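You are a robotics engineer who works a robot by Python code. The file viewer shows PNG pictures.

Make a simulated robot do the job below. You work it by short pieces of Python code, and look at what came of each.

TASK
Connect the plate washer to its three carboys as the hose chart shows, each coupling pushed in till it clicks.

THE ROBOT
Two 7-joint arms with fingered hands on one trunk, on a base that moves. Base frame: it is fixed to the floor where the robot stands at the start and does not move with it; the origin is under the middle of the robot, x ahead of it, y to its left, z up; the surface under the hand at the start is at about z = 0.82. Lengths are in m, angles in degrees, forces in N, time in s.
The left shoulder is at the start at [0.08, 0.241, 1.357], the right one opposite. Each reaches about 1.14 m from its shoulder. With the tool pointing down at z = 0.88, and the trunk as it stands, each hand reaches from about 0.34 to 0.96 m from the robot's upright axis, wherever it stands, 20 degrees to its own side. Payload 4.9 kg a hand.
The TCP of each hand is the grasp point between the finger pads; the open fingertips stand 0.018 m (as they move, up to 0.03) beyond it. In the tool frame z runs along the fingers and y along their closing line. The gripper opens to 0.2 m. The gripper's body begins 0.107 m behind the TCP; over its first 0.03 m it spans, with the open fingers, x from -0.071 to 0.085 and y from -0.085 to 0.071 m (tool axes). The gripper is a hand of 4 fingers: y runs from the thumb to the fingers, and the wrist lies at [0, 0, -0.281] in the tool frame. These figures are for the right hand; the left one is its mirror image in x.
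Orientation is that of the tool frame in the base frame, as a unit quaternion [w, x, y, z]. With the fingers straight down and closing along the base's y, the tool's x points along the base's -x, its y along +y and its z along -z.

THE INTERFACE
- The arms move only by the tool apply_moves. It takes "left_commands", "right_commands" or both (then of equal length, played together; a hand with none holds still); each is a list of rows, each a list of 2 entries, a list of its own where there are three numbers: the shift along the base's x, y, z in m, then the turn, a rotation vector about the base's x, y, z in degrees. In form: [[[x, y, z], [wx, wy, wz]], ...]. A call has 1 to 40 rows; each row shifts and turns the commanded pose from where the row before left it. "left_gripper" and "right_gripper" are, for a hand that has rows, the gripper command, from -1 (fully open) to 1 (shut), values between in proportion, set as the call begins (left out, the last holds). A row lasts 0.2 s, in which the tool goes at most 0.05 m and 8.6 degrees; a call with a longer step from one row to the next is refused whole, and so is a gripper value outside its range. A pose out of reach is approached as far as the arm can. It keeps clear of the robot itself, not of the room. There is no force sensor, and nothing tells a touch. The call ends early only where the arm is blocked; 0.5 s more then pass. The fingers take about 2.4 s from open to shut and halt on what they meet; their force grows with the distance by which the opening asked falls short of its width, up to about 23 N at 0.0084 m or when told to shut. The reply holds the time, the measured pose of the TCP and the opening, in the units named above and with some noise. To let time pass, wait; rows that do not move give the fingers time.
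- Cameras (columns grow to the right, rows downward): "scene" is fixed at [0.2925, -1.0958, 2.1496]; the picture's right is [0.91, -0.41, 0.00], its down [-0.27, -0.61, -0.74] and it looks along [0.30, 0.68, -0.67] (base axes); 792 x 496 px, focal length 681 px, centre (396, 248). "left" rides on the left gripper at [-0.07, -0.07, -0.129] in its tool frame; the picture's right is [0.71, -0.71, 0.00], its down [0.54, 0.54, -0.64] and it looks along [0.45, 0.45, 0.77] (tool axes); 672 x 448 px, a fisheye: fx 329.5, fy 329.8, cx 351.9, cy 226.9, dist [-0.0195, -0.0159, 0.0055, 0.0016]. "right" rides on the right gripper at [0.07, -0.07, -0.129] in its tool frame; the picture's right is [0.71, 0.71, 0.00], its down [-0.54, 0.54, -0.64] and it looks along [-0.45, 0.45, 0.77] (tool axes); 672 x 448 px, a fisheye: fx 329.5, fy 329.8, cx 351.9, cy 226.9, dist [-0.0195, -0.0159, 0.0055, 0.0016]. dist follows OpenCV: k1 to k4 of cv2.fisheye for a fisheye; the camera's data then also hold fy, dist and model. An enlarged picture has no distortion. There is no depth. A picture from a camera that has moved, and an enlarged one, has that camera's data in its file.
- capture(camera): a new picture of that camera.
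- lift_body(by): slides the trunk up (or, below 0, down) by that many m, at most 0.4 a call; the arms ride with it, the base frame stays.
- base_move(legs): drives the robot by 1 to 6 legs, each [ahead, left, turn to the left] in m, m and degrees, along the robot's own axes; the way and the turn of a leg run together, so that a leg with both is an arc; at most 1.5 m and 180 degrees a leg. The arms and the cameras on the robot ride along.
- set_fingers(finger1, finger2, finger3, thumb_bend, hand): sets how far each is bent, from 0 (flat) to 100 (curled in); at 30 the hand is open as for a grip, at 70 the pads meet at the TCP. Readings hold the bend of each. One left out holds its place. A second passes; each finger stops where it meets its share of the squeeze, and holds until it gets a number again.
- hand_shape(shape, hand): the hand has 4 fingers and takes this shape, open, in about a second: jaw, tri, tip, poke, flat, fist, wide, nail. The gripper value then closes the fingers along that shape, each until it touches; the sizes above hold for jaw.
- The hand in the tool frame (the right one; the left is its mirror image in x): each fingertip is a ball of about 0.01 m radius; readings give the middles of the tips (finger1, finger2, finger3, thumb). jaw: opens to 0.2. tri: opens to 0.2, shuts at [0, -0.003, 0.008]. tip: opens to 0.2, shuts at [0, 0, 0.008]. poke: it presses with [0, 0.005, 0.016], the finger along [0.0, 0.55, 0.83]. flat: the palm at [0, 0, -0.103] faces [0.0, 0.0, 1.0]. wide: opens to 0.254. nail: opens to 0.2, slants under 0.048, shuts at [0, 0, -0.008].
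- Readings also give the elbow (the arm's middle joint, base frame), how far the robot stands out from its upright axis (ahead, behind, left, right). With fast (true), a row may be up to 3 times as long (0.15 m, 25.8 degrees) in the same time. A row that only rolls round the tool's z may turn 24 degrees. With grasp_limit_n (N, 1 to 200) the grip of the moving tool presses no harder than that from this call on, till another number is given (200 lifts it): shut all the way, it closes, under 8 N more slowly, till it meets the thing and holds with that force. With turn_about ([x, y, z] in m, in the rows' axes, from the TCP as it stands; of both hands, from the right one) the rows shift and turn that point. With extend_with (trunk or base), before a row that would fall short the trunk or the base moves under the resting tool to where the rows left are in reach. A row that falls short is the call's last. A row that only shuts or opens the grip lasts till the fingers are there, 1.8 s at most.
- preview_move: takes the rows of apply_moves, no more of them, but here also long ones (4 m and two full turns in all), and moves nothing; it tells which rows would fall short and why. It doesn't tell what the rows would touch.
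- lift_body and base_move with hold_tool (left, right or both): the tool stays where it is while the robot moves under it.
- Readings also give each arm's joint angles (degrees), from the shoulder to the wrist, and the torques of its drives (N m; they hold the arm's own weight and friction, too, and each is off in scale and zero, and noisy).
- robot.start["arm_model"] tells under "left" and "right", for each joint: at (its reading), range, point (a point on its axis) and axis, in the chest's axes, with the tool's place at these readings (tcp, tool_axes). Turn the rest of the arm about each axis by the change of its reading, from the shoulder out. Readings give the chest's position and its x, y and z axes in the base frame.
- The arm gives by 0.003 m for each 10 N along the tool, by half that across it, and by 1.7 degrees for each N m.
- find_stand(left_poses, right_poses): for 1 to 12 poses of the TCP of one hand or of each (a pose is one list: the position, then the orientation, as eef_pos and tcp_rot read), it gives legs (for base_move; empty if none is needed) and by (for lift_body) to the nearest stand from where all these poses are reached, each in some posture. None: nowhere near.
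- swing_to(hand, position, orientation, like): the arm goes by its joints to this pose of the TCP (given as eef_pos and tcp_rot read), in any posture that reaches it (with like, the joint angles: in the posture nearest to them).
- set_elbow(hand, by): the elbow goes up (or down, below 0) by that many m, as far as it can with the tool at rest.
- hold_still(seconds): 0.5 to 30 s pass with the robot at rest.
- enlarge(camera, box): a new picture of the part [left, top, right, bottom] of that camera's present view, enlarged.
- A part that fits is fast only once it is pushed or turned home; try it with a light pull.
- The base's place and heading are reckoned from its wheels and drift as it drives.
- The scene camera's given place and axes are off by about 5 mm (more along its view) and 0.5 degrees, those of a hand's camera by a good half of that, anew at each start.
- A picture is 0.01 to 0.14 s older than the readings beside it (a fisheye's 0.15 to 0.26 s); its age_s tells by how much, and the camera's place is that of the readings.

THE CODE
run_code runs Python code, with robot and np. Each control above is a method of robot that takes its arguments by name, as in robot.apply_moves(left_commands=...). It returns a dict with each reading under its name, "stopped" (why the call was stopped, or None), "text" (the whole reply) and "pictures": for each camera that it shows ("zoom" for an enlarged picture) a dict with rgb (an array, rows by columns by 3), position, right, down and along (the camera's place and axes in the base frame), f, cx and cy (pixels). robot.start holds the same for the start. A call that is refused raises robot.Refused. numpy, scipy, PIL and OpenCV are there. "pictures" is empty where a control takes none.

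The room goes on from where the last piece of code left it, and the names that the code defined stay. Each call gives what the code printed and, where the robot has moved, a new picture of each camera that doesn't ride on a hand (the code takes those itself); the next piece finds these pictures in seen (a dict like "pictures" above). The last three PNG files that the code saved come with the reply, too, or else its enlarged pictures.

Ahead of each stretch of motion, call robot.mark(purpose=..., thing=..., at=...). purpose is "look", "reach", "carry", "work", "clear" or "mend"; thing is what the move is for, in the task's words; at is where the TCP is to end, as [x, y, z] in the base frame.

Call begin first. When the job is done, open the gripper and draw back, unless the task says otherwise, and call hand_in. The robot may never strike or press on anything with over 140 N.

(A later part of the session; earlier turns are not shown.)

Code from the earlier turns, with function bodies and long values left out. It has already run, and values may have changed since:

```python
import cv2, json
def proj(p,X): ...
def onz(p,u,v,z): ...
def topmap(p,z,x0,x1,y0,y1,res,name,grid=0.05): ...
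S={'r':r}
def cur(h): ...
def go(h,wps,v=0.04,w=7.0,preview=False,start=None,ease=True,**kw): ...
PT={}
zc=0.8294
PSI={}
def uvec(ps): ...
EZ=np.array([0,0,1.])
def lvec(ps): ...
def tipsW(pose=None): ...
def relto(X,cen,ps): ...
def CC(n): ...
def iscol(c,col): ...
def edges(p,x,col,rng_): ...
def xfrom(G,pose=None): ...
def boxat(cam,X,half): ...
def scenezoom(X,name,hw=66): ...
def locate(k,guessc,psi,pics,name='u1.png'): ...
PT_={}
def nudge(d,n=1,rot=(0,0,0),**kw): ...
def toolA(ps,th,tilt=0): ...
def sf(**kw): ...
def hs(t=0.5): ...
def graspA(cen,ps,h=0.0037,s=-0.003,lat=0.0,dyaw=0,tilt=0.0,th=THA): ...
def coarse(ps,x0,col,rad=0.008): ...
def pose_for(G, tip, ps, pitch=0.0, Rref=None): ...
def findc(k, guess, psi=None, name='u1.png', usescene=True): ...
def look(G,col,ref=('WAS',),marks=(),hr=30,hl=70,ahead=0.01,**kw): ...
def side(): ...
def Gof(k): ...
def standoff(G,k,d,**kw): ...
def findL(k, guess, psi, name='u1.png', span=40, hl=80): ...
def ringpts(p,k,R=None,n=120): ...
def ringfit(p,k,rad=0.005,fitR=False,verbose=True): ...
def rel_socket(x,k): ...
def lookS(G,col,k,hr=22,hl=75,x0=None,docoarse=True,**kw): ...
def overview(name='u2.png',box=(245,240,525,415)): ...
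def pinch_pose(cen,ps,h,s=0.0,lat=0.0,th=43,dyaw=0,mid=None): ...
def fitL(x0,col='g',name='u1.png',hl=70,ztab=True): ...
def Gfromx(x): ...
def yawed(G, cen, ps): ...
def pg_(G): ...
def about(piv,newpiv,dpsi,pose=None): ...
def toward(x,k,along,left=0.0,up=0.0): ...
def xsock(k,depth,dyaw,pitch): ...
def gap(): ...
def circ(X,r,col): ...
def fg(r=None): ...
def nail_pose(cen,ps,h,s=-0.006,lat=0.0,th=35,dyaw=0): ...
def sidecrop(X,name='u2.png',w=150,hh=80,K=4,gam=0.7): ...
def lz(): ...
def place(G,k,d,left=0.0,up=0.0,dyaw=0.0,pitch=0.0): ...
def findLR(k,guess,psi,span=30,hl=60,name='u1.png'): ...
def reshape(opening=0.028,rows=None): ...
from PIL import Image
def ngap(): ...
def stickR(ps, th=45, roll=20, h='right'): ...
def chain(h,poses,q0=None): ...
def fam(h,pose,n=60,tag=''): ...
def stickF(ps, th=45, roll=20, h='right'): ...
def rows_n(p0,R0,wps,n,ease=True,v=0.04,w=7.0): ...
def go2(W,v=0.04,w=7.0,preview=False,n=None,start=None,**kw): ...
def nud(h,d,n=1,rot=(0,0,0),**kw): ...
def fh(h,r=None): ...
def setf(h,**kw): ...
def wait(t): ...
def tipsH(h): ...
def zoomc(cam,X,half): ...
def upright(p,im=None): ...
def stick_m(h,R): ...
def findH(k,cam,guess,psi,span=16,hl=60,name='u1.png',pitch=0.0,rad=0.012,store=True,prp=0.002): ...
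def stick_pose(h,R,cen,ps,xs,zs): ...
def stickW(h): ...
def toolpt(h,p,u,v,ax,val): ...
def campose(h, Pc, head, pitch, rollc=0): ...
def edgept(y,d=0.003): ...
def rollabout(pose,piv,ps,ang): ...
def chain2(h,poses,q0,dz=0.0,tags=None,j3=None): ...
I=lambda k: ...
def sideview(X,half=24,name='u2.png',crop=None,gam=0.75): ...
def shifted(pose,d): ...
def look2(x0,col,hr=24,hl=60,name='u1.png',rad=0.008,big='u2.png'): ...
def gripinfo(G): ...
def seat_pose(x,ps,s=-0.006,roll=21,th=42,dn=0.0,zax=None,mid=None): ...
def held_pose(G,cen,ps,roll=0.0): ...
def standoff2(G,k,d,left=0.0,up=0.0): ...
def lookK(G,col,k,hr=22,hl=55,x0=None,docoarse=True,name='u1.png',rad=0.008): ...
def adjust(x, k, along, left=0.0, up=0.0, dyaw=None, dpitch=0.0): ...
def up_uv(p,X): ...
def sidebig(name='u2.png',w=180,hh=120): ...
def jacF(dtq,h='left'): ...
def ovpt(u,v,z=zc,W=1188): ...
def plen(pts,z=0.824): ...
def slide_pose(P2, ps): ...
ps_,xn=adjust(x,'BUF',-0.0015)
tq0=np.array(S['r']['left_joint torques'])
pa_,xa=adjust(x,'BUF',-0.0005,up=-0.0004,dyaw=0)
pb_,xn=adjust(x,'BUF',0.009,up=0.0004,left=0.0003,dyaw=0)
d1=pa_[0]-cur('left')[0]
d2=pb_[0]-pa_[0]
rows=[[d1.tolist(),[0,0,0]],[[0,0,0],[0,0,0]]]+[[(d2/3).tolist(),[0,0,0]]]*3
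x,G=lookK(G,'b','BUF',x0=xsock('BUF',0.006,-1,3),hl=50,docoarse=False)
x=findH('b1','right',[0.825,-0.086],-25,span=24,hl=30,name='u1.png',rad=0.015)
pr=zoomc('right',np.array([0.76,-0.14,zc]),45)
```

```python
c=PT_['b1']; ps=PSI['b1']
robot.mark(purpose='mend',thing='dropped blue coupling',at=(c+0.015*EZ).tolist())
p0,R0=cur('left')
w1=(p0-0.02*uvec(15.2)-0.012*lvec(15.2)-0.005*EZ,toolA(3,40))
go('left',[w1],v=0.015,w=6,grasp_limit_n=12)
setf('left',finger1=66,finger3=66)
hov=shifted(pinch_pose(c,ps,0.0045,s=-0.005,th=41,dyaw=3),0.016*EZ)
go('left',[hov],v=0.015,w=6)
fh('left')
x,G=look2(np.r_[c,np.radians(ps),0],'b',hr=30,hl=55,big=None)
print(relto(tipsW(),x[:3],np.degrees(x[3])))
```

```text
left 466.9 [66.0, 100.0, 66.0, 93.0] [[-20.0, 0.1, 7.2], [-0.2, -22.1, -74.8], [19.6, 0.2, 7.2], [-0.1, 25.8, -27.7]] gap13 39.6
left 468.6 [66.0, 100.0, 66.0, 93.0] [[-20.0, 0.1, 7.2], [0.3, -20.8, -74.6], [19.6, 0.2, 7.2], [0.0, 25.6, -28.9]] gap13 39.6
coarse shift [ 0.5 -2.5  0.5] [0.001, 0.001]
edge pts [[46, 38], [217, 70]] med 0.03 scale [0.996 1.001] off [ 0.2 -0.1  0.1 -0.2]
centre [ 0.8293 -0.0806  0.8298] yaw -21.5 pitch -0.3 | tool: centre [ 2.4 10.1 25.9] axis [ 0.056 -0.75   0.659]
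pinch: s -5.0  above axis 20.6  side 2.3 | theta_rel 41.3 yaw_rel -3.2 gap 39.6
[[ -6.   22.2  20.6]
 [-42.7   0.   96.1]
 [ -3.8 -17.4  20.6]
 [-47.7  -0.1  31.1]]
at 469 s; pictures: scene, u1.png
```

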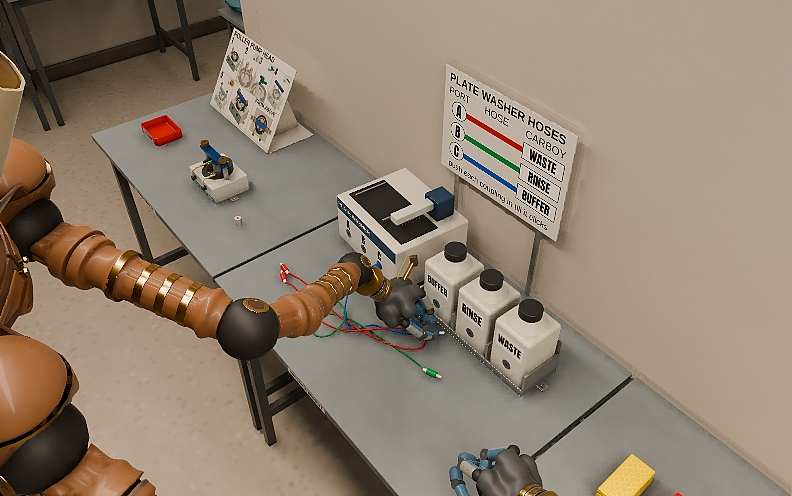

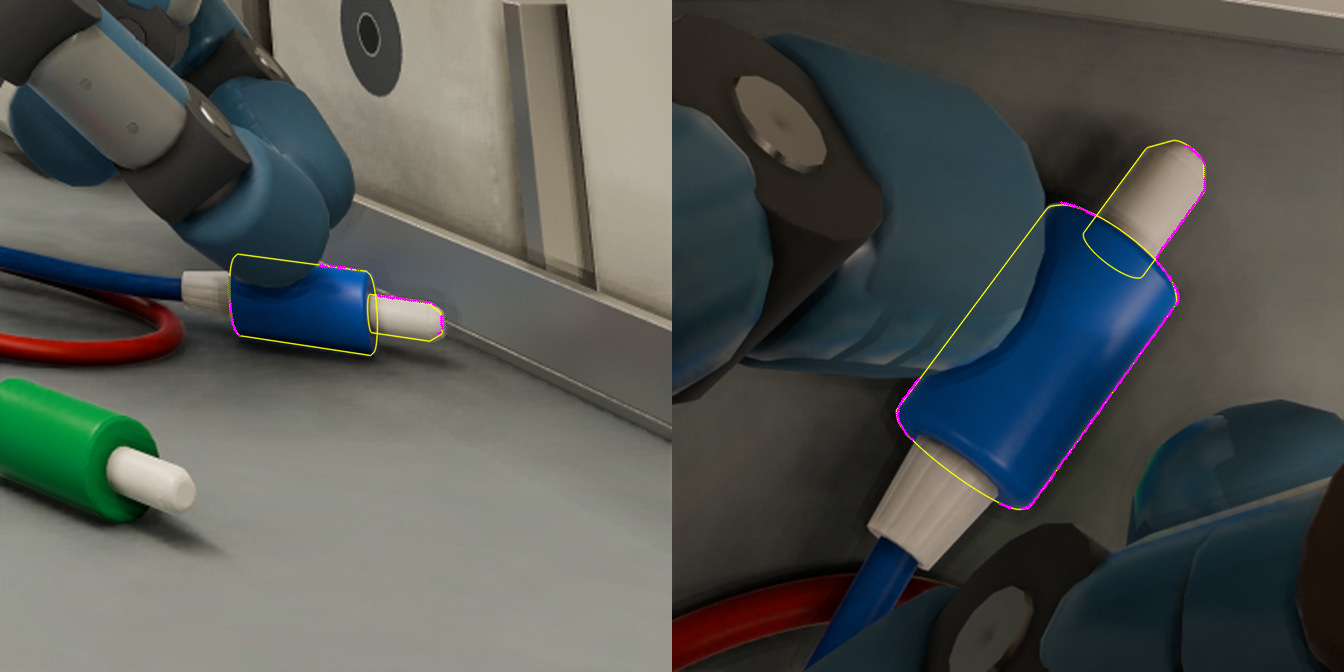

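```python
c=np.r_[x[:2],zc]; ps=np.degrees(x[3])
gp=pinch_pose(c,ps,0.0015,s=-0.004,th=40,dyaw=2)
robot.mark(purpose='mend',thing='dropped blue coupling',at=gp[0].tolist())
go('left',[gp],v=0.007,w=6)
setf('left',finger1=78,finger3=78)
x,G=look2(x,'b',hr=30,hl=55,big=None)
if np.linalg.norm(np.subtract(*np.array(S['r']['left_fingertips'])[[0,2]]))>0.027:
    p0,R0=cur('left')
    w0=(p0+0.016*EZ-0.002*uvec(ps),R0)
    wa=yawed(G,[0.795,-0.12,0.850],-42); wb=yawed(G,[0.748,-0.138,0.843],-68)
    robot.mark(purpose='mend',thing='blue coupling, rested on the green hose for a deeper grip',at=wb[0].tolist())
    go('left',[w0,wa,wb],v=0.015,w=5)
    fh('left')
    x,G=look2(xfrom(G),'b',hr=30,hl=70,big='u2.png')
```

```text
left 471.4 [68.0, 100.0, 68.0, 94.0] [[-16.9, 0.8, 6.9], [-0.5, -21.0, -75.0], [15.8, -0.1, 7.3], [-0.2, 25.3, -29.2]] gap13 32.7
coarse shift [-0.3 -0.6  0. ] [0.001, 0.001]
edge pts [[2, 43], [178, 78]] med 0.06 scale [0.999 0.979] off [ 0.2 -0.   0.2 -0.3]
centre [ 0.8283 -0.0815  0.828 ] yaw -18.1 pitch 4.0 | tool: centre [ 0.2  1.9 12.6] axis [-0.026 -0.81   0.586]
pinch: s -1.9  above axis 5.3  side 0.8 | theta_rel 35.9 yaw_rel 1.5 gap 32.7
left 474.7 [67.0, 100.0, 68.0, 91.0] [[-18.8, 1.9, 7.1], [0.0, -21.2, -76.9], [16.2, 3.4, 6.7], [0.5, 25.9, -27.8]] gap13 35.0
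coarse shift [-7.9 -0.8  5.9] [0.0015, 0.0015]
edge pts [[19, 0], [0, 0]] med 0.02 scale [0.999 1.   ] off [-0. -0.  0.  0.]
centre [ 0.7428 -0.1392  0.8432] yaw -64.5 pitch 7.9 | tool: centre [ 4.4  0.2 11. ] axis [-0.085 -0.845  0.529]
pinch: s -3.8  above axis 2.1  side 6.0 | theta_rel 32.0 yaw_rel 4.9 gap 35.0
at 475 s; pictures: scene, u1.png, u2.png
```

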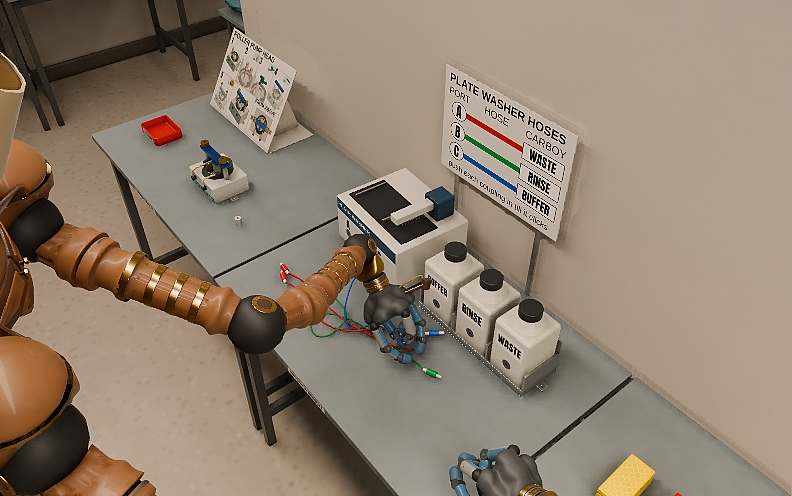

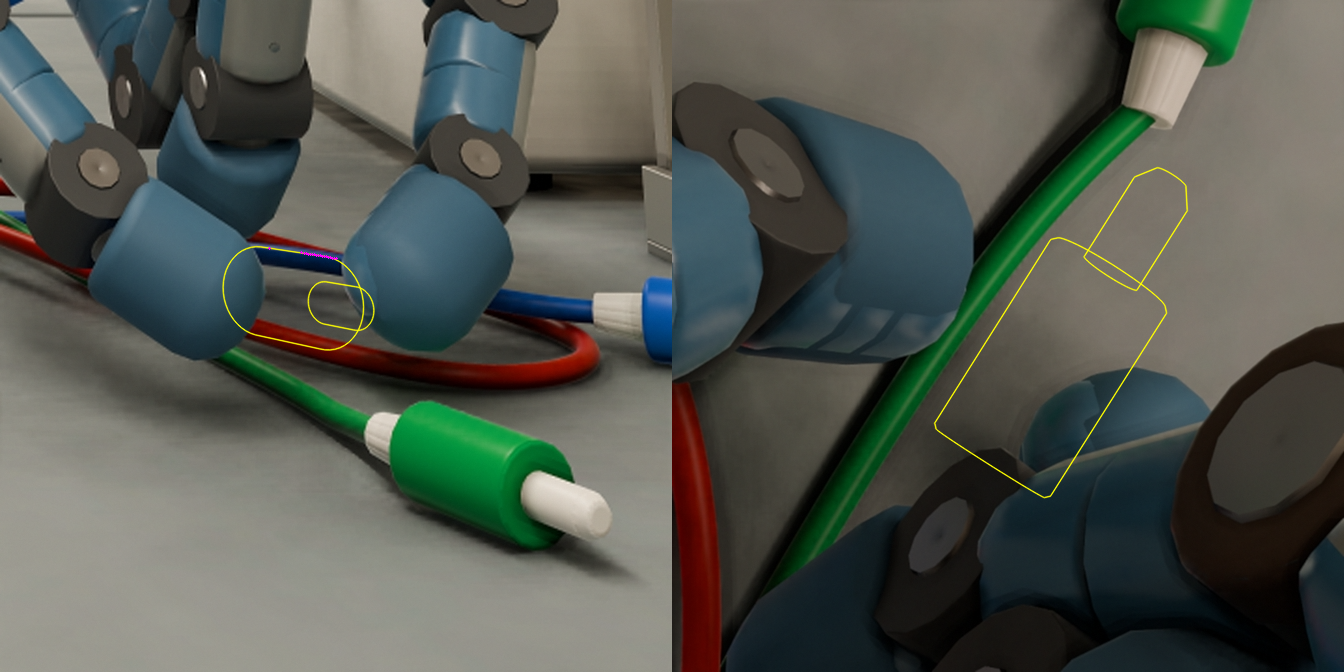

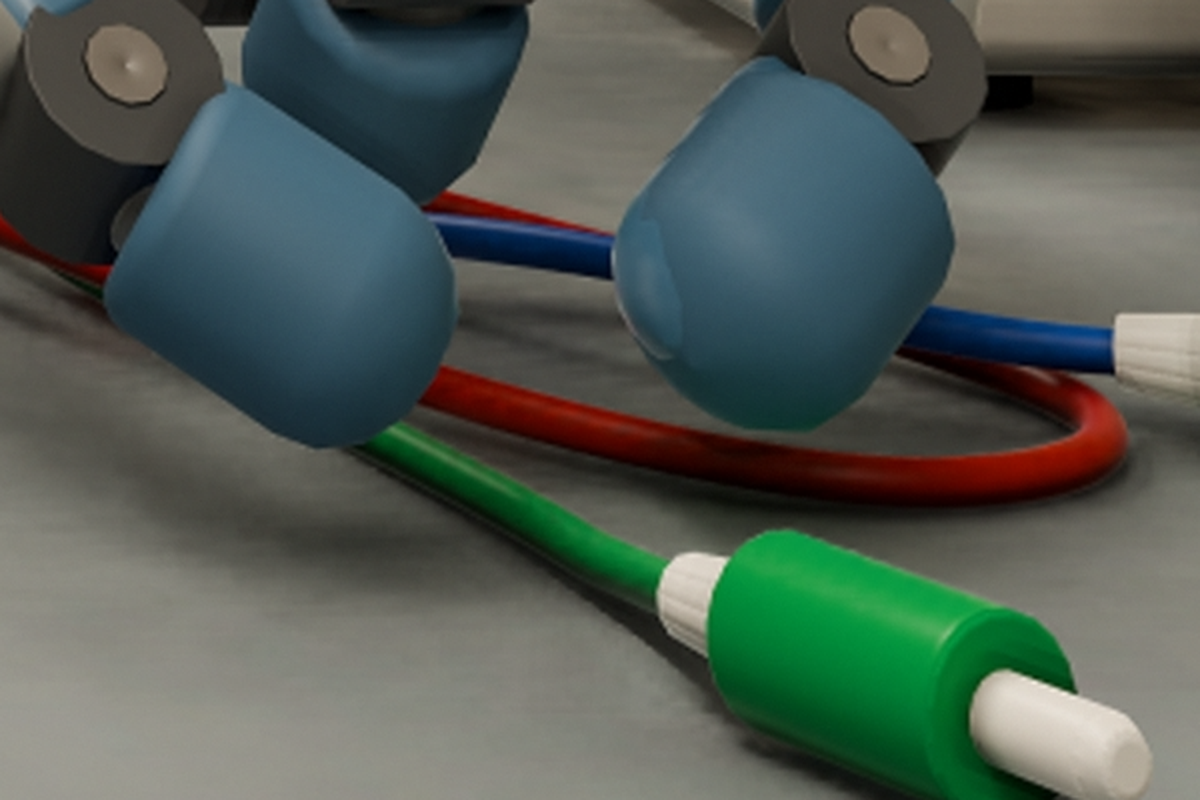

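```python
x=findH('b1','right',[0.829,-0.081],-21,span=16,hl=30,name='u1.png',rad=0.012)
c=PT_['b1']+np.array([0,-0.001,0]); ps=PSI['b1']
MID=np.array([0,0,0.0072])
hov=shifted(pinch_pose(c,ps,0.0045,s=-0.005,th=40,dyaw=2,mid=MID),0.016*EZ)
robot.mark(purpose='mend',thing='dropped blue coupling',at=hov[0].tolist())
go('left',[(np.array([0.79,-0.11,0.862]),toolA(-42,40)),hov],v=0.02,w=7,grasp_limit_n=200)
setf('left',finger1=66,finger3=66)
x,G=look2(np.r_[c,np.radians(ps),0],'b',hr=30,hl=55,big=None)
print(relto(tipsW(),x[:3],np.degrees(x[3])))
```

```text
edge pts [[118, 44]] med 0.1 scale [1.013] off [-0.   0.1]
b1 right [ 0.8291 -0.0792  0.829 ] [-18.6   0. ]
left 478.2 [66.0, 100.0, 66.0, 91.0] [[-20.0, -0.4, 8.2], [0.4, -23.0, -75.3], [19.5, 0.3, 8.1], [0.6, 25.5, -26.9]] gap13 39.5
coarse shift [ 0.1 -0.7  0.2] [0.0009, 0.0009]
edge pts [[44, 42], [213, 68]] med 0.02 scale [1.001 0.998] off [-0.  0. -0.  0.]
centre [ 0.8287 -0.0804  0.8294] yaw -20.3 pitch -0.2 | tool: centre [ 1.1 10.2 25.2] axis [ 0.06  -0.762  0.644]
pinch: s -3.3  above axis 19.6  side 1.2 | theta_rel 40.2 yaw_rel -3.5 gap 39.5
[[ -4.1  20.8  20. ]
 [-39.2  -2.4  98.3]
 [ -2.3 -18.7  19.3]
 [-45.2  -2.4  30. ]]
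at 478 s; pictures: scene, u1.png
```

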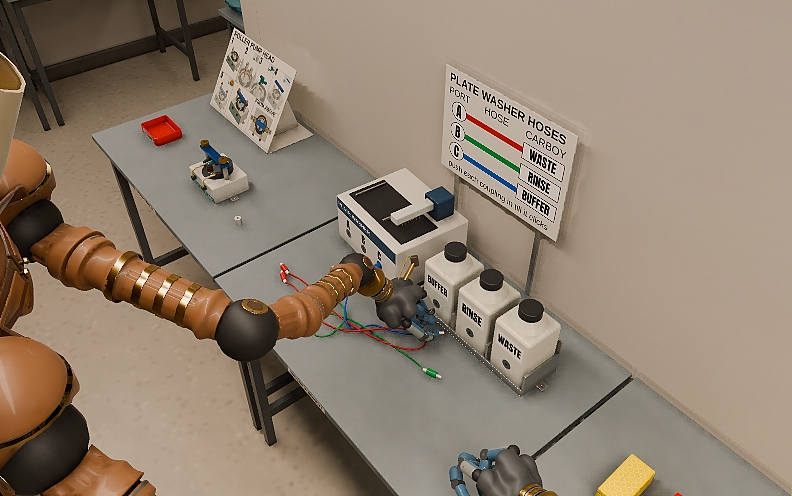

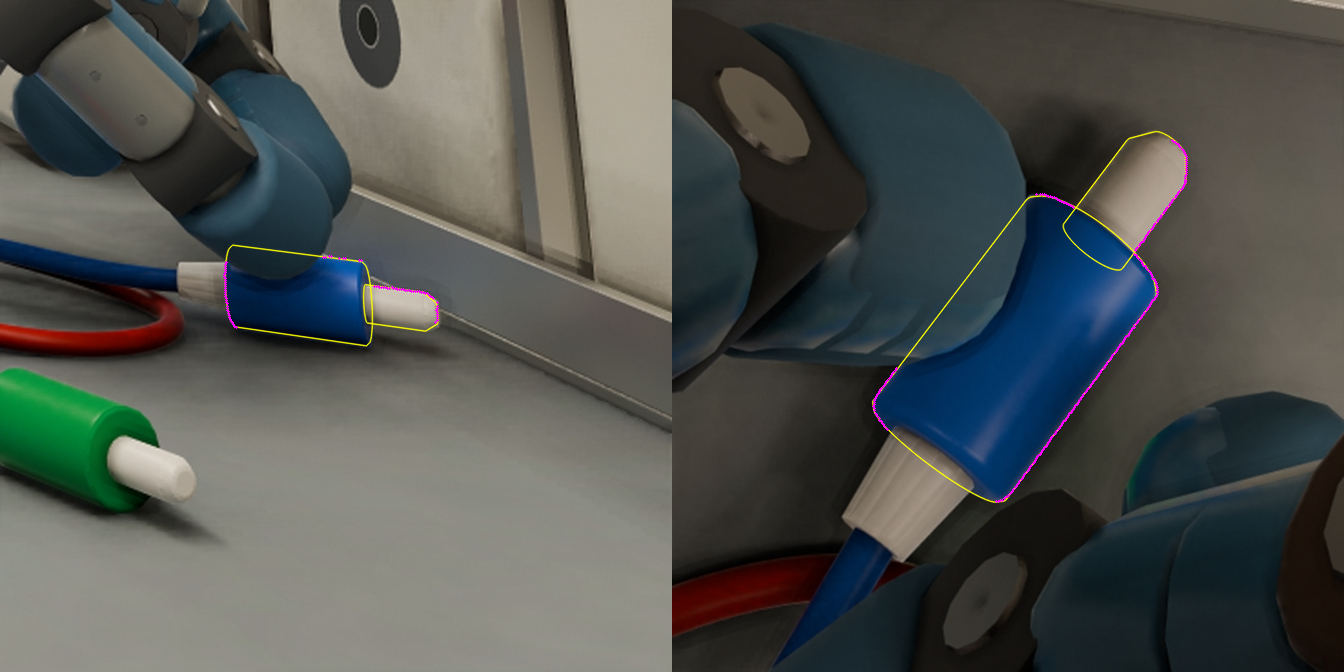

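```python
c=np.r_[x[:2],zc]; ps=np.degrees(x[3])
gp=pinch_pose(c,ps,0.001,s=-0.004,th=40,dyaw=2)
robot.mark(purpose='mend',thing='dropped blue coupling',at=gp[0].tolist())
go('left',[gp],v=0.007,w=6)
setf('left',finger1=90,finger3=90)
x,G=look2(x,'b',hr=30,hl=55,big=None)
```

```text
left 481.0 [69.0, 100.0, 69.0, 91.0] [[-14.9, 1.4, 5.6], [0.5, -24.4, -74.3], [14.2, 0.2, 7.0], [-0.6, 25.2, -26.5]] gap13 29.2
coarse shift [-0.9  0.9  0.3] [0.0005, 0.0005]
edge pts [[1, 52], [169, 79]] med 0.05 scale [0.994 0.981] off [ 0.   0.   0.  -0.1]
centre [ 0.8274 -0.0789  0.8281] yaw -15.4 pitch 3.1 | tool: centre [-0.2 -0.1 11.1] axis [-0.047 -0.801  0.596]
pinch: s -3.6  above axis 3.3  side 0.4 | theta_rel 36.6 yaw_rel 2.7 gap 29.2
at 481 s; pictures: scene, u1.png
```

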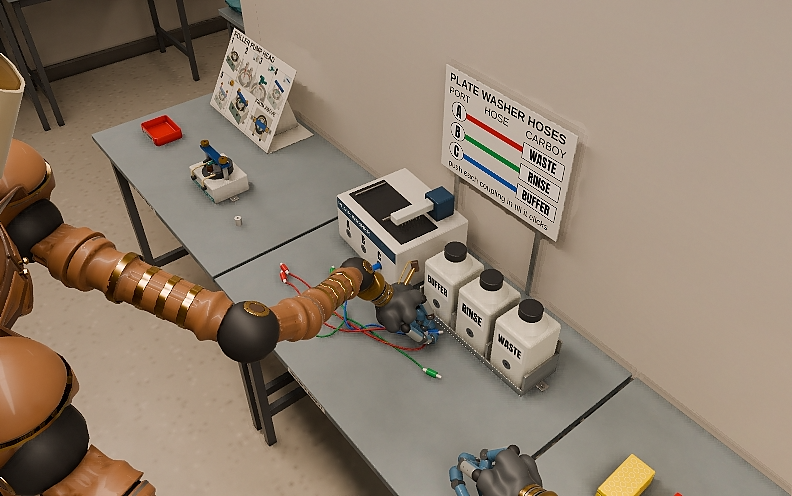

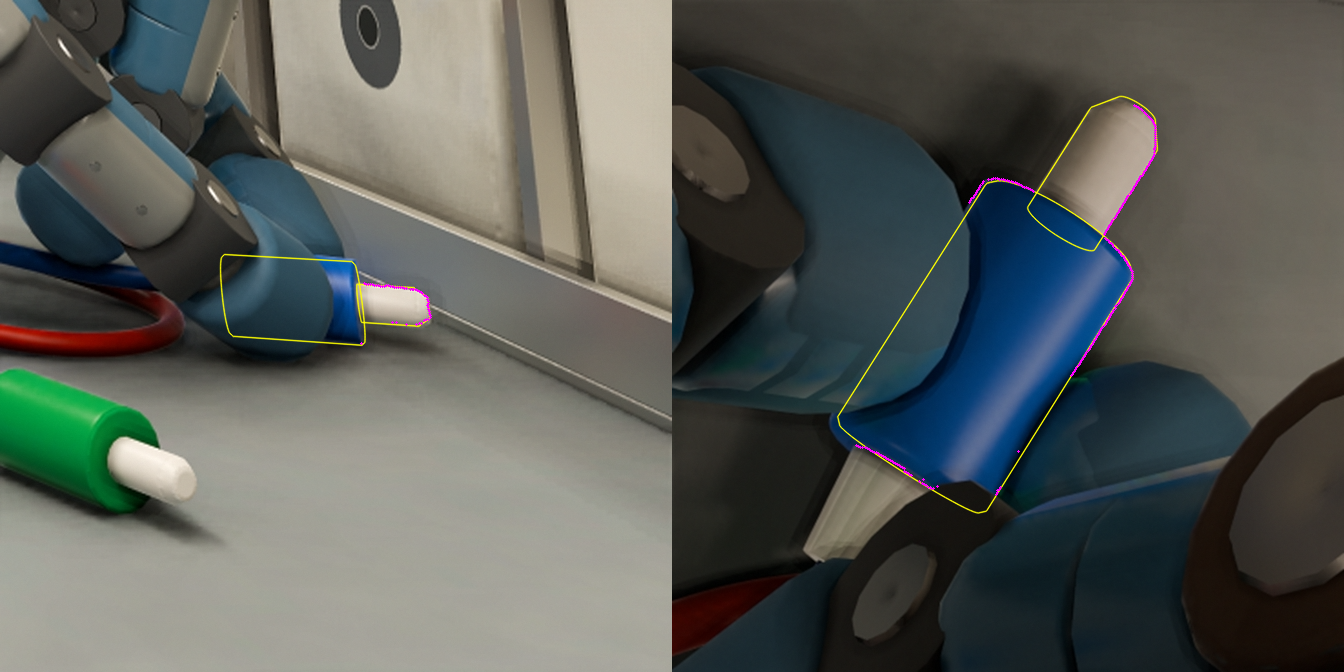

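```python
p0,R0=cur('left')
w0=(p0+0.015*EZ-0.002*uvec(ps),R0)
wa=yawed(G,[0.795,-0.12,0.846],-42); wb=yawed(G,[0.7475,-0.1375,0.841],-68)
robot.mark(purpose='mend',thing='blue coupling, rested on the green hose for a deeper grip',at=wb[0].tolist())
go('left',[w0,wa,wb],v=0.015,w=5)
fh('left')
x,G=look2(xfrom(G),'b',hr=30,hl=70,big='u2.png')
```

```text
left 484.3 [69.0, 100.0, 68.0, 92.0] [[-15.5, 2.6, 6.0], [-0.4, -23.2, -72.4], [14.9, 1.8, 7.2], [-0.6, 25.2, -26.5]] gap13 30.4
coarse shift [ 0.3  0.4 -2.2] [0.0, 0.0]
edge pts [[55, 34], [114, 66]] med 0.03 scale [1.012 0.971] off [ 0.1  0.2 -0.1 -0.1]
centre [ 0.7464 -0.1374  0.8396] yaw -70.2 pitch -0.8 | tool: centre [-1.1  2.2 11.8] axis [-0.009 -0.758  0.652]
pinch: s -3.4  above axis 3.9  side -0.8 | theta_rel 40.7 yaw_rel 0.5 gap 30.4
at 484 s; pictures: scene, u1.png, u2.png
```

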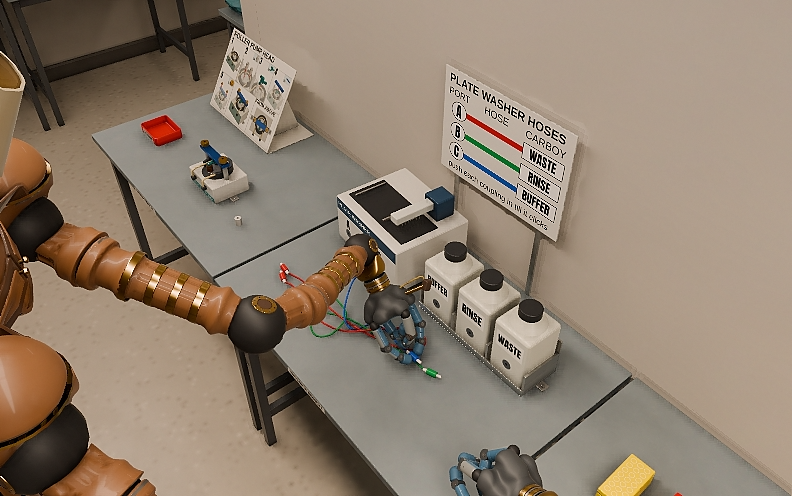

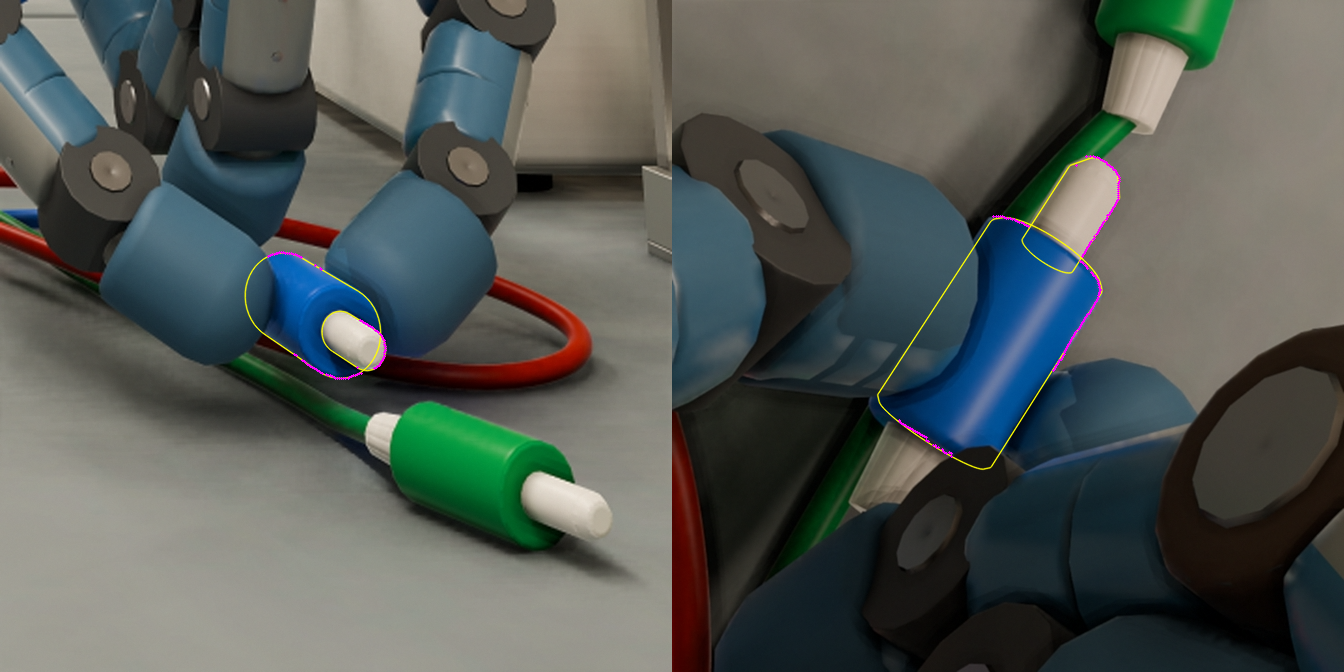

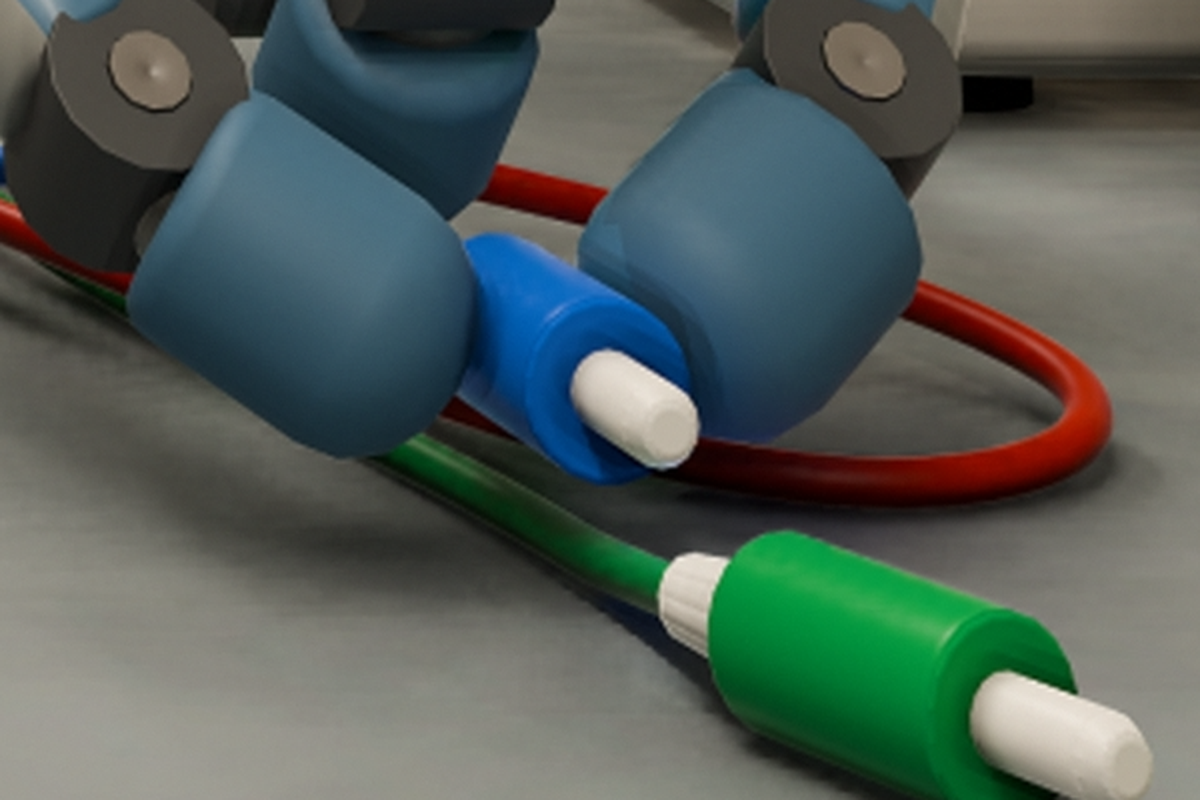

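```python
pl,pr=S['zleft'],S['zright']
def hosepts(p,col,X0,X1,n=14,w=0.006):
    # centre of the coloured band across the projected line X0-X1
    im=cv2.GaussianBlur(p['rgb'].astype(np.float32),(0,0),1.0); out=[]
    r_,g_,b_=im[...,0],im[...,1],im[...,2]
    m={'g':(g_>1.25*r_+3)&(g_>1.15*b_),'r':(r_>1.6*g_+5)&(r_>1.6*b_),'b':(b_>1.8*r_+10)&(b_>1.3*g_)}[col]
    a=np.array(proj(p,X0)); b=np.array(proj(p,X1)); d=(b-a)/np.linalg.norm(b-a); nn=np.array([-d[1],d[0]])
    mpp=np.linalg.norm((X0+X1)/2-p['position'])/p['f']; ts=np.arange(-w/mpp,w/mpp,0.5)
    for f_ in np.linspace(0,1,n):
        q=a+(b-a)*f_; uv=q+ts[:,None]*nn
        ok=(uv[:,0]>=0)&(uv[:,0]<m.shape[1]-1)&(uv[:,1]>=0)&(uv[:,1]<m.shape[0]-1)
        if not ok.all(): continue
        v=m[np.round(uv[:,1]).astype(int),np.round(uv[:,0]).astype(int)]
        wd=v.sum()*0.5*mpp
        if 0.003<wd<0.0058 and not v[0] and not v[-1]: out.append((*(q+ts[v].mean()*nn),wd))
    return np.array(out)
X0=np.array([0.735,-0.105,0.8237]); X1=np.array([0.756,-0.162,0.825])
hl_=hosepts(pl,'g',X0,X1,20); hr_=hosepts(pr,'g',X0,X1,20); print(hl_.round(4),hr_.round(4))
for z_ in (0.8235,0.826):
    print(z_,'L',relto(np.array([onz(pl,u,v,z_) for u,v,_ in hl_]),x[:3],np.degrees(x[3]))[:,:2].tolist())
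    print(z_,'R',relto(np.array([onz(pr,u,v,z_) for u,v,_ in hr_]),x[:3],np.degrees(x[3]))[:,:2].tolist())
```

```text
[[135.7606 534.6032   0.0036]
 [151.0272 513.7628   0.0049]
 [162.3306 490.3041   0.0041]
 [174.2598 467.2588   0.0039]
 [186.6062 444.4892   0.0035]
 [198.7439 421.5817   0.0031]
 [348.4897 211.2487   0.0033]] [[428.5161 308.3907   0.0051]
 [421.0972 304.4305   0.0051]
 [413.6783 300.4702   0.0051]
 [406.2594 296.51     0.0051]
 [398.8405 292.5498   0.0051]
 [392.0747 287.5238   0.0046]
 [384.3114 284.1255   0.0048]
 [370.0793 275.2167   0.0046]
 [362.5298 271.4697   0.0051]
 [355.8947 266.2305   0.0047]
 [347.9532 263.1229   0.0053]
 [340.665  258.9495   0.0055]
 [332.9848 255.4156   0.0057]
 [324.9127 252.5211   0.0056]
 [317.3632 248.7741   0.0057]
 [309.1605 246.0928   0.0055]]
0.8235 L [[-28.2, -0.7], [-25.0, -0.9], [-21.9, -0.5], [-18.8, -0.1], [-15.6, 0.2], [-12.4, 0.5], [20.3, -0.7]]
0.8235 R [[-31.4, -1.7], [-28.4, -1.3], [-25.5, -1.0], [-22.6, -0.7], [-19.7, -0.4], [-16.2, -0.5], [-13.8, 0.1], [-7.7, 0.3], [-5.1, 0.7], [-1.7, 0.5], [0.5, 1.1], [3.2, 1.3], [5.5, 1.8], [7.4, 2.5], [9.8, 2.9], [11.6, 3.6]]
0.826 L [[-28.3, 0.3], [-25.2, 0.1], [-22.1, 0.6], [-19.0, 0.9], [-15.9, 1.2], [-12.8, 1.5], [19.5, 0.3]]
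0.826 R [[-21.7, -5.5], [-18.8, -5.2], [-15.9, -4.9], [-13.1, -4.5], [-10.3, -4.2], [-6.8, -4.3], [-4.4, -3.8], [1.6, -3.6], [4.1, -3.2], [7.5, -3.4], [9.6, -2.8], [12.2, -2.5], [14.5, -2.1], [16.4, -1.4], [18.8, -1.0], [20.5, -0.3]]
at 484 s; pictures: none, as the robot has not moved
```

```python
nud('left',np.array([0,0,-0.0062])+0.0005*lvec(-70),3)
x0=x.copy(); x0[2]-=0.0055
setf('left',finger1=67.3,finger3=67.3)
x,G=look2(x0,'b',hr=30,hl=70,big='u2.png')
print(relto(tipsW(),x[:3],np.degrees(x[3])))
```

```text
left 486.7 [67.0, 100.0, 67.0, 92.0] [[-18.0, -0.2, 8.2], [-0.1, -22.5, -73.3], [16.8, 1.5, 8.1], [-0.4, 25.6, -26.5]] gap13 34.8
coarse shift [ 2.7 -5.7 -0.2] [0.0006, 0.0006]
edge pts [[42, 35], [195, 71]] med 0.03 scale [1.002 0.981] off [ 0.3  0.1 -0.2 -0.4]
centre [ 0.749  -0.1422  0.8332] yaw -73.6 pitch 3.0 | tool: centre [-0.5 -2.  15.4] axis [ 0.052 -0.798  0.6  ]
pinch: s -6.5  above axis 4.2  side -0.3 | theta_rel 36.9 yaw_rel -3.0 gap 34.8
[[ -6.9  17.2   4.2]
 [-41.1  -2.   81.2]
 [ -6.5 -17.7   3.4]
 [-48.   -2.5  14.4]]
at 487 s; pictures: scene, u1.png, u2.png
```

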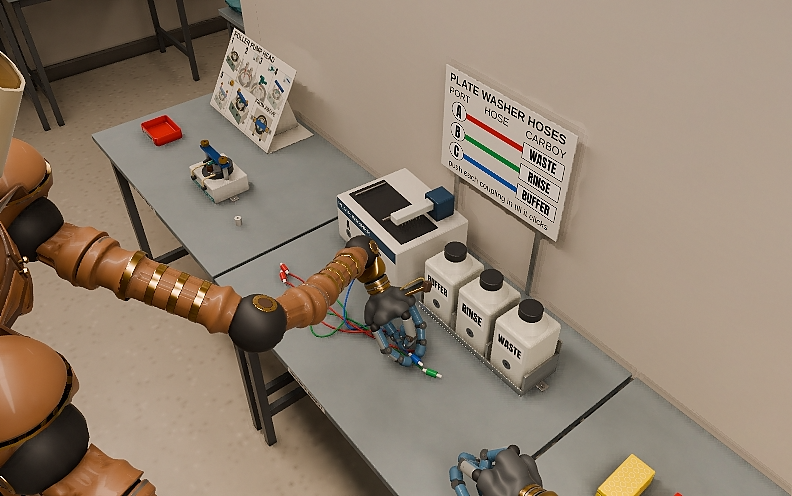

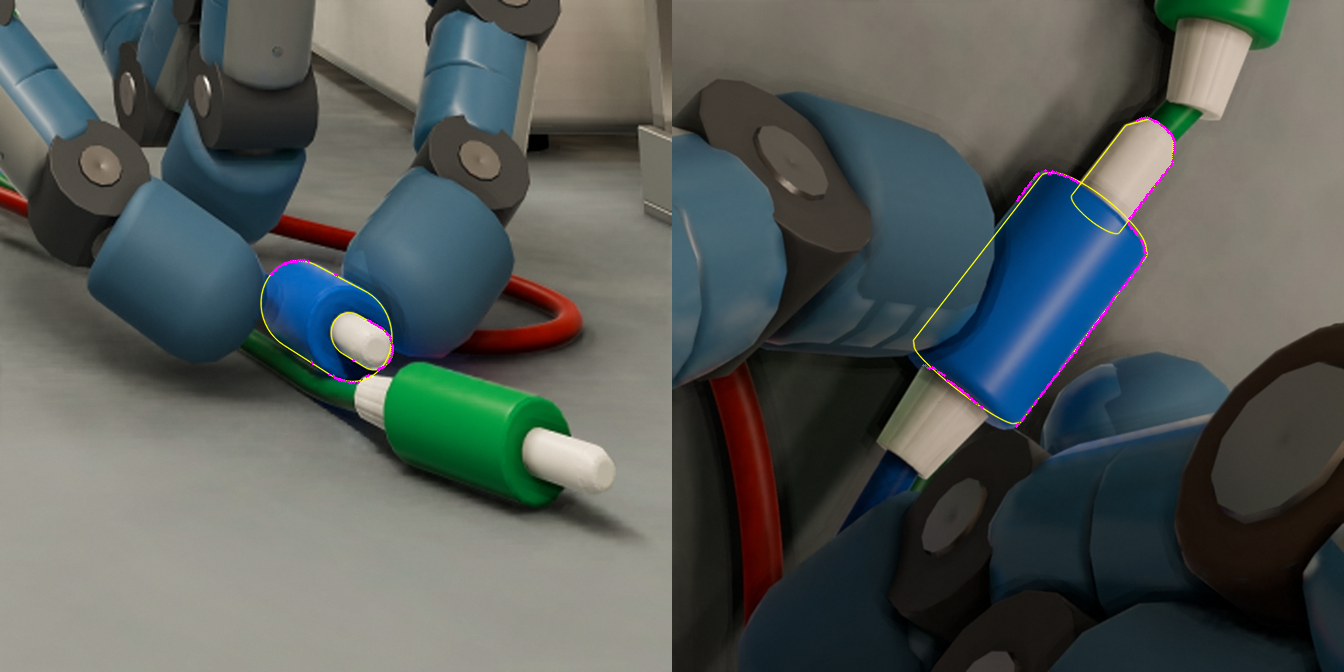

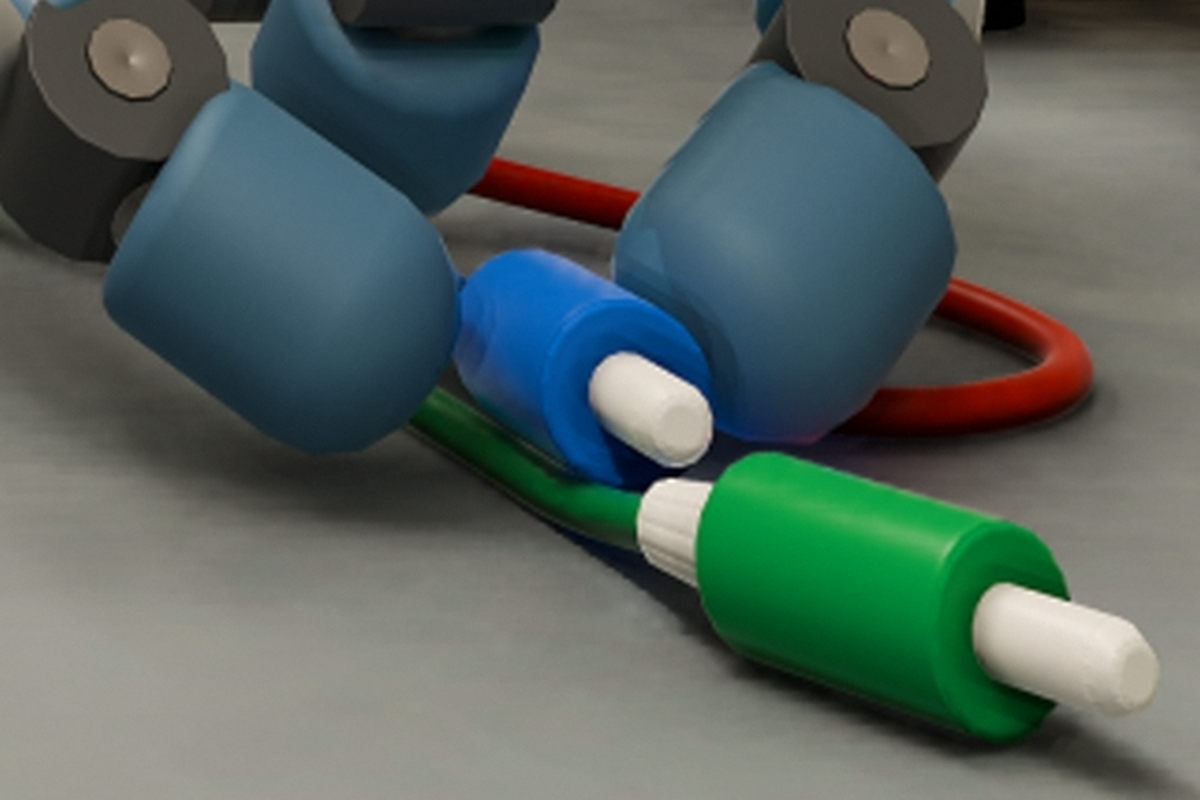

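```python
c=np.r_[x[:2],zc]; ps=np.degrees(x[3])
gp=pinch_pose(c,ps,0.0025,s=-0.004,th=37.5,dyaw=1)
robot.mark(purpose='mend',thing='blue coupling, deeper grip',at=gp[0].tolist())
go('left',[gp],v=0.004,w=2)
x,G=look2(x,'b',hr=30,hl=70,big='u2.png')
print(relto(tipsW(),x[:3],np.degrees(x[3])))
```

```text
coarse shift [ 0.8 -0.7 -0.2] [0.0005, 0.0005]
edge pts [[48, 35], [182, 75]] med 0.04 scale [1.013 0.995] off [ 0.4  0.1 -0.2 -0.5]
centre [ 0.7496 -0.1426  0.8323] yaw -72.6 pitch 4.5 | tool: centre [-0.8 -3.8 11.8] axis [ 0.003 -0.834  0.551]
pinch: s -5.2  above axis 1.0  side -0.6 | theta_rel 33.4 yaw_rel -0.2 gap 34.9
[[ -5.4  16.9   0.5]
 [-36.9  -1.   79.4]
 [ -5.2 -18.    0.7]
 [-46.7  -0.6  12.1]]
at 489 s; pictures: scene, u1.png, u2.png
```

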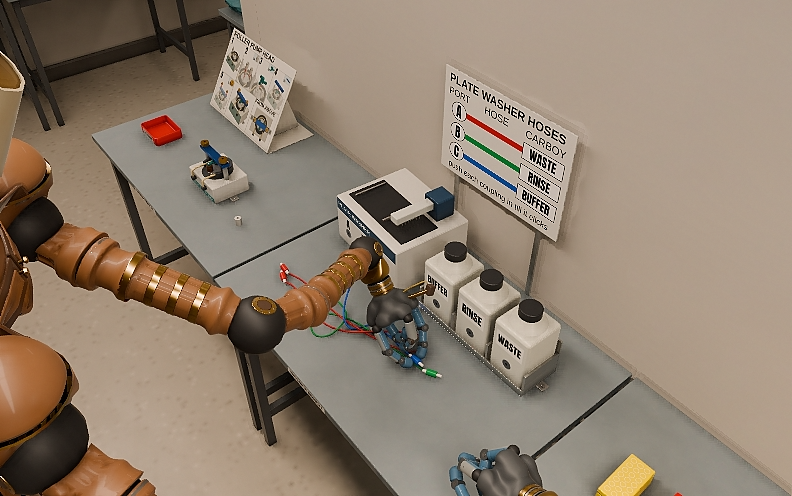

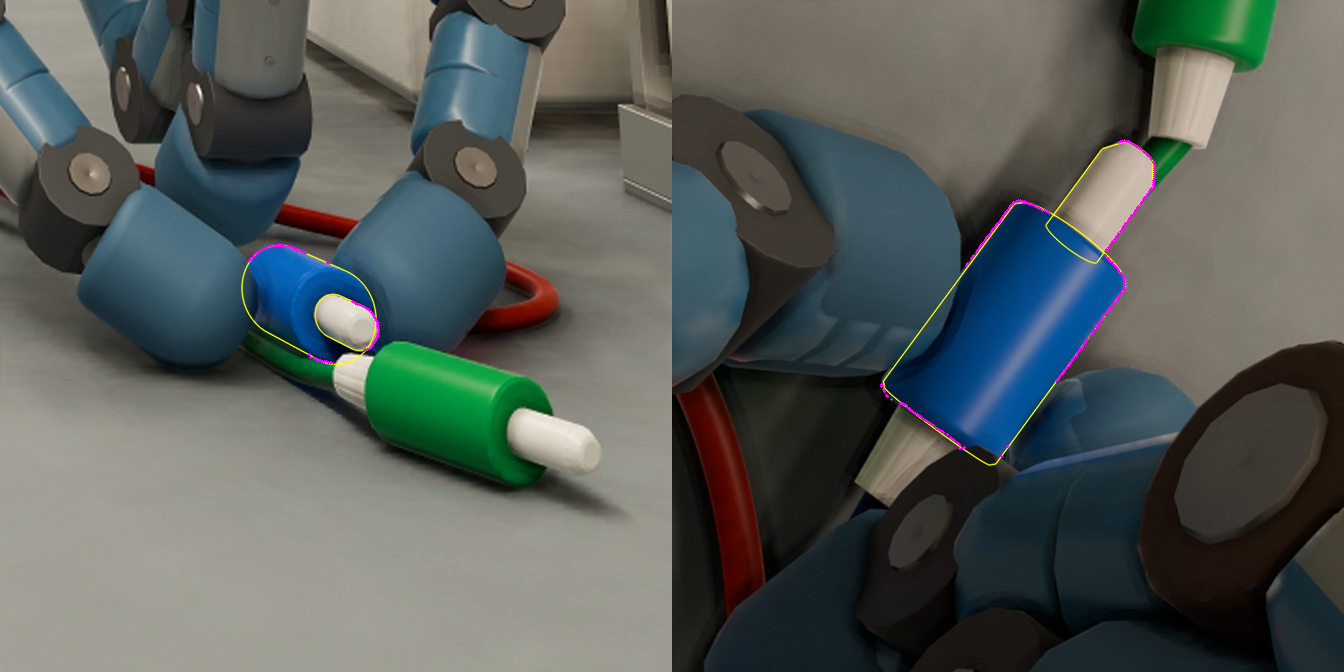

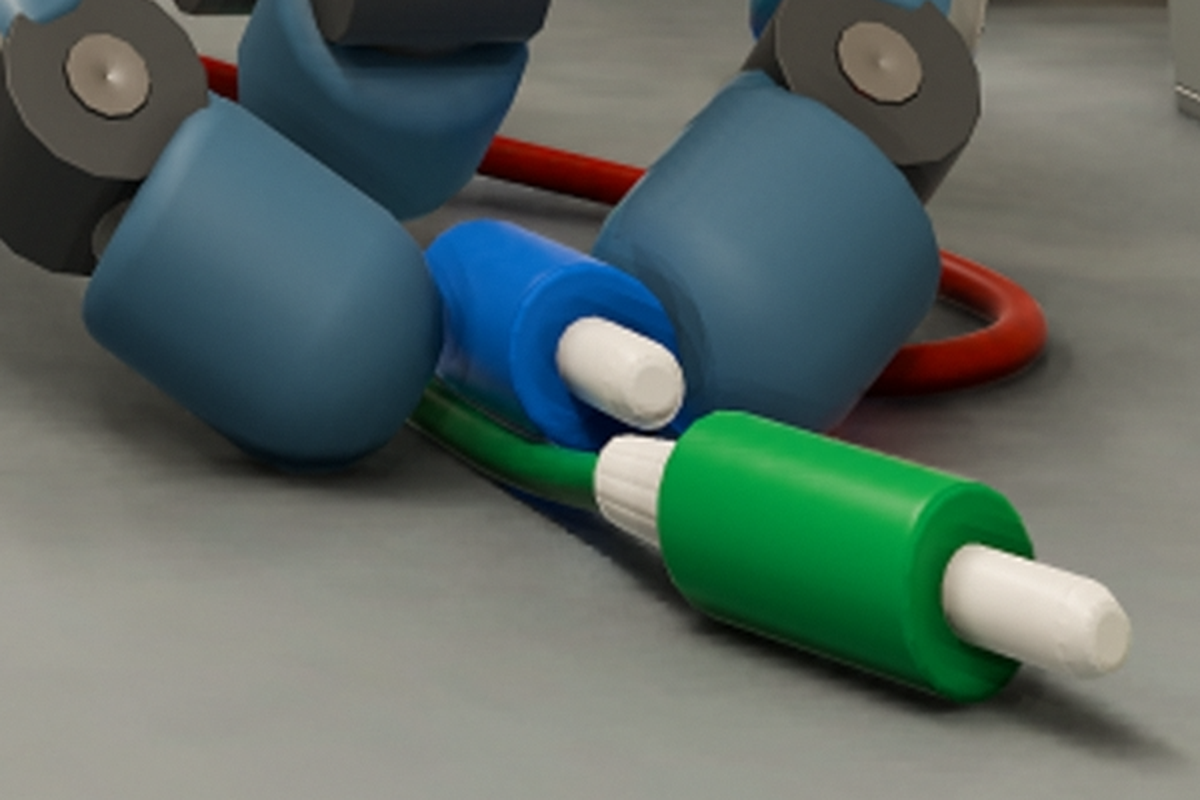

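```python
setf('left',finger1=90,finger3=90)
x,G=look2(x,'b',hr=30,hl=70,big=None)
p0,R0=cur('left')
w0=(p0+0.016*EZ,R0)
so=standoff2(G,'BUF',-0.014,0.003,0.0)
wa=held_pose(G,[0.785,-0.095,0.868],-25)
gap=np.linalg.norm(np.subtract(*np.array(S['r']['left_fingertips'])[[0,2]]))
if 0.027<gap<0.032:
    robot.mark(purpose='carry',thing='blue coupling to BUFFER',at=so[0].tolist())
    go('left',[w0,wa,so],v=0.02,w=6)
    fh('left')
    x,G=lookK(G,'b','BUF',hl=50); sideview(PT['BUF']+0.05*EZ-0.03*uvec(15),half=70,name='u2.png')
```

```text
left 489.8 [69.0, 100.0, 68.0, 92.0] [[-13.6, 0.3, 6.8], [-0.6, -22.9, -74.0], [15.6, -0.5, 8.3], [-0.4, 25.6, -26.5]] gap13 29.2
coarse shift [-1.2 -0.9  0.6] [0.0003, 0.0003]
edge pts [[49, 34], [172, 73]] med 0.04 scale [1.004 1.003] off [-0.1 -0.   0.1  0. ]
centre [ 0.7481 -0.1436  0.8325] yaw -69.8 pitch 4.7 | tool: centre [ 0.8 -4.2 11.3] axis [-0.046 -0.835  0.548]
pinch: s -5.5  above axis 0.9  side 0.0 | theta_rel 33.3 yaw_rel 2.6 gap 29.2
left 494.1 [69.0, 100.0, 68.0, 93.0] [[-13.6, 0.3, 6.8], [0.4, -22.2, -73.5], [16.0, 0.1, 8.0], [-0.3, 24.6, -28.2]] gap13 29.6
ring BUF shift mm [1.7 0.3] scale% 0.4 score 0.98
ring BUF shift mm [-4.1 -1.2] scale% 0.0 score 0.88
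coarse shift [ 1.6 -4.3  0.2] [0.0001, 0.0001]
edge pts [[11, 30], [155, 156]] med 0.03 scale [0.992 1.005] off [-0.1  0.  -0.1  0. ]
centre [ 0.8194 -0.0444  0.8773] yaw 11.1 pitch 3.3 | tool: centre [ 4.4 -4.  10.7] axis [ 0.023 -0.868  0.497]
pinch: s -5.4  above axis 0.8  side 3.1 | theta_rel 29.8 yaw_rel -1.3 gap 29.6
TIP vs BUF along -15.2 left -2.2 up 2.1 | dyaw -4.1 pitch 3.3
at 495 s; pictures: scene, u1.png, u2.png
```

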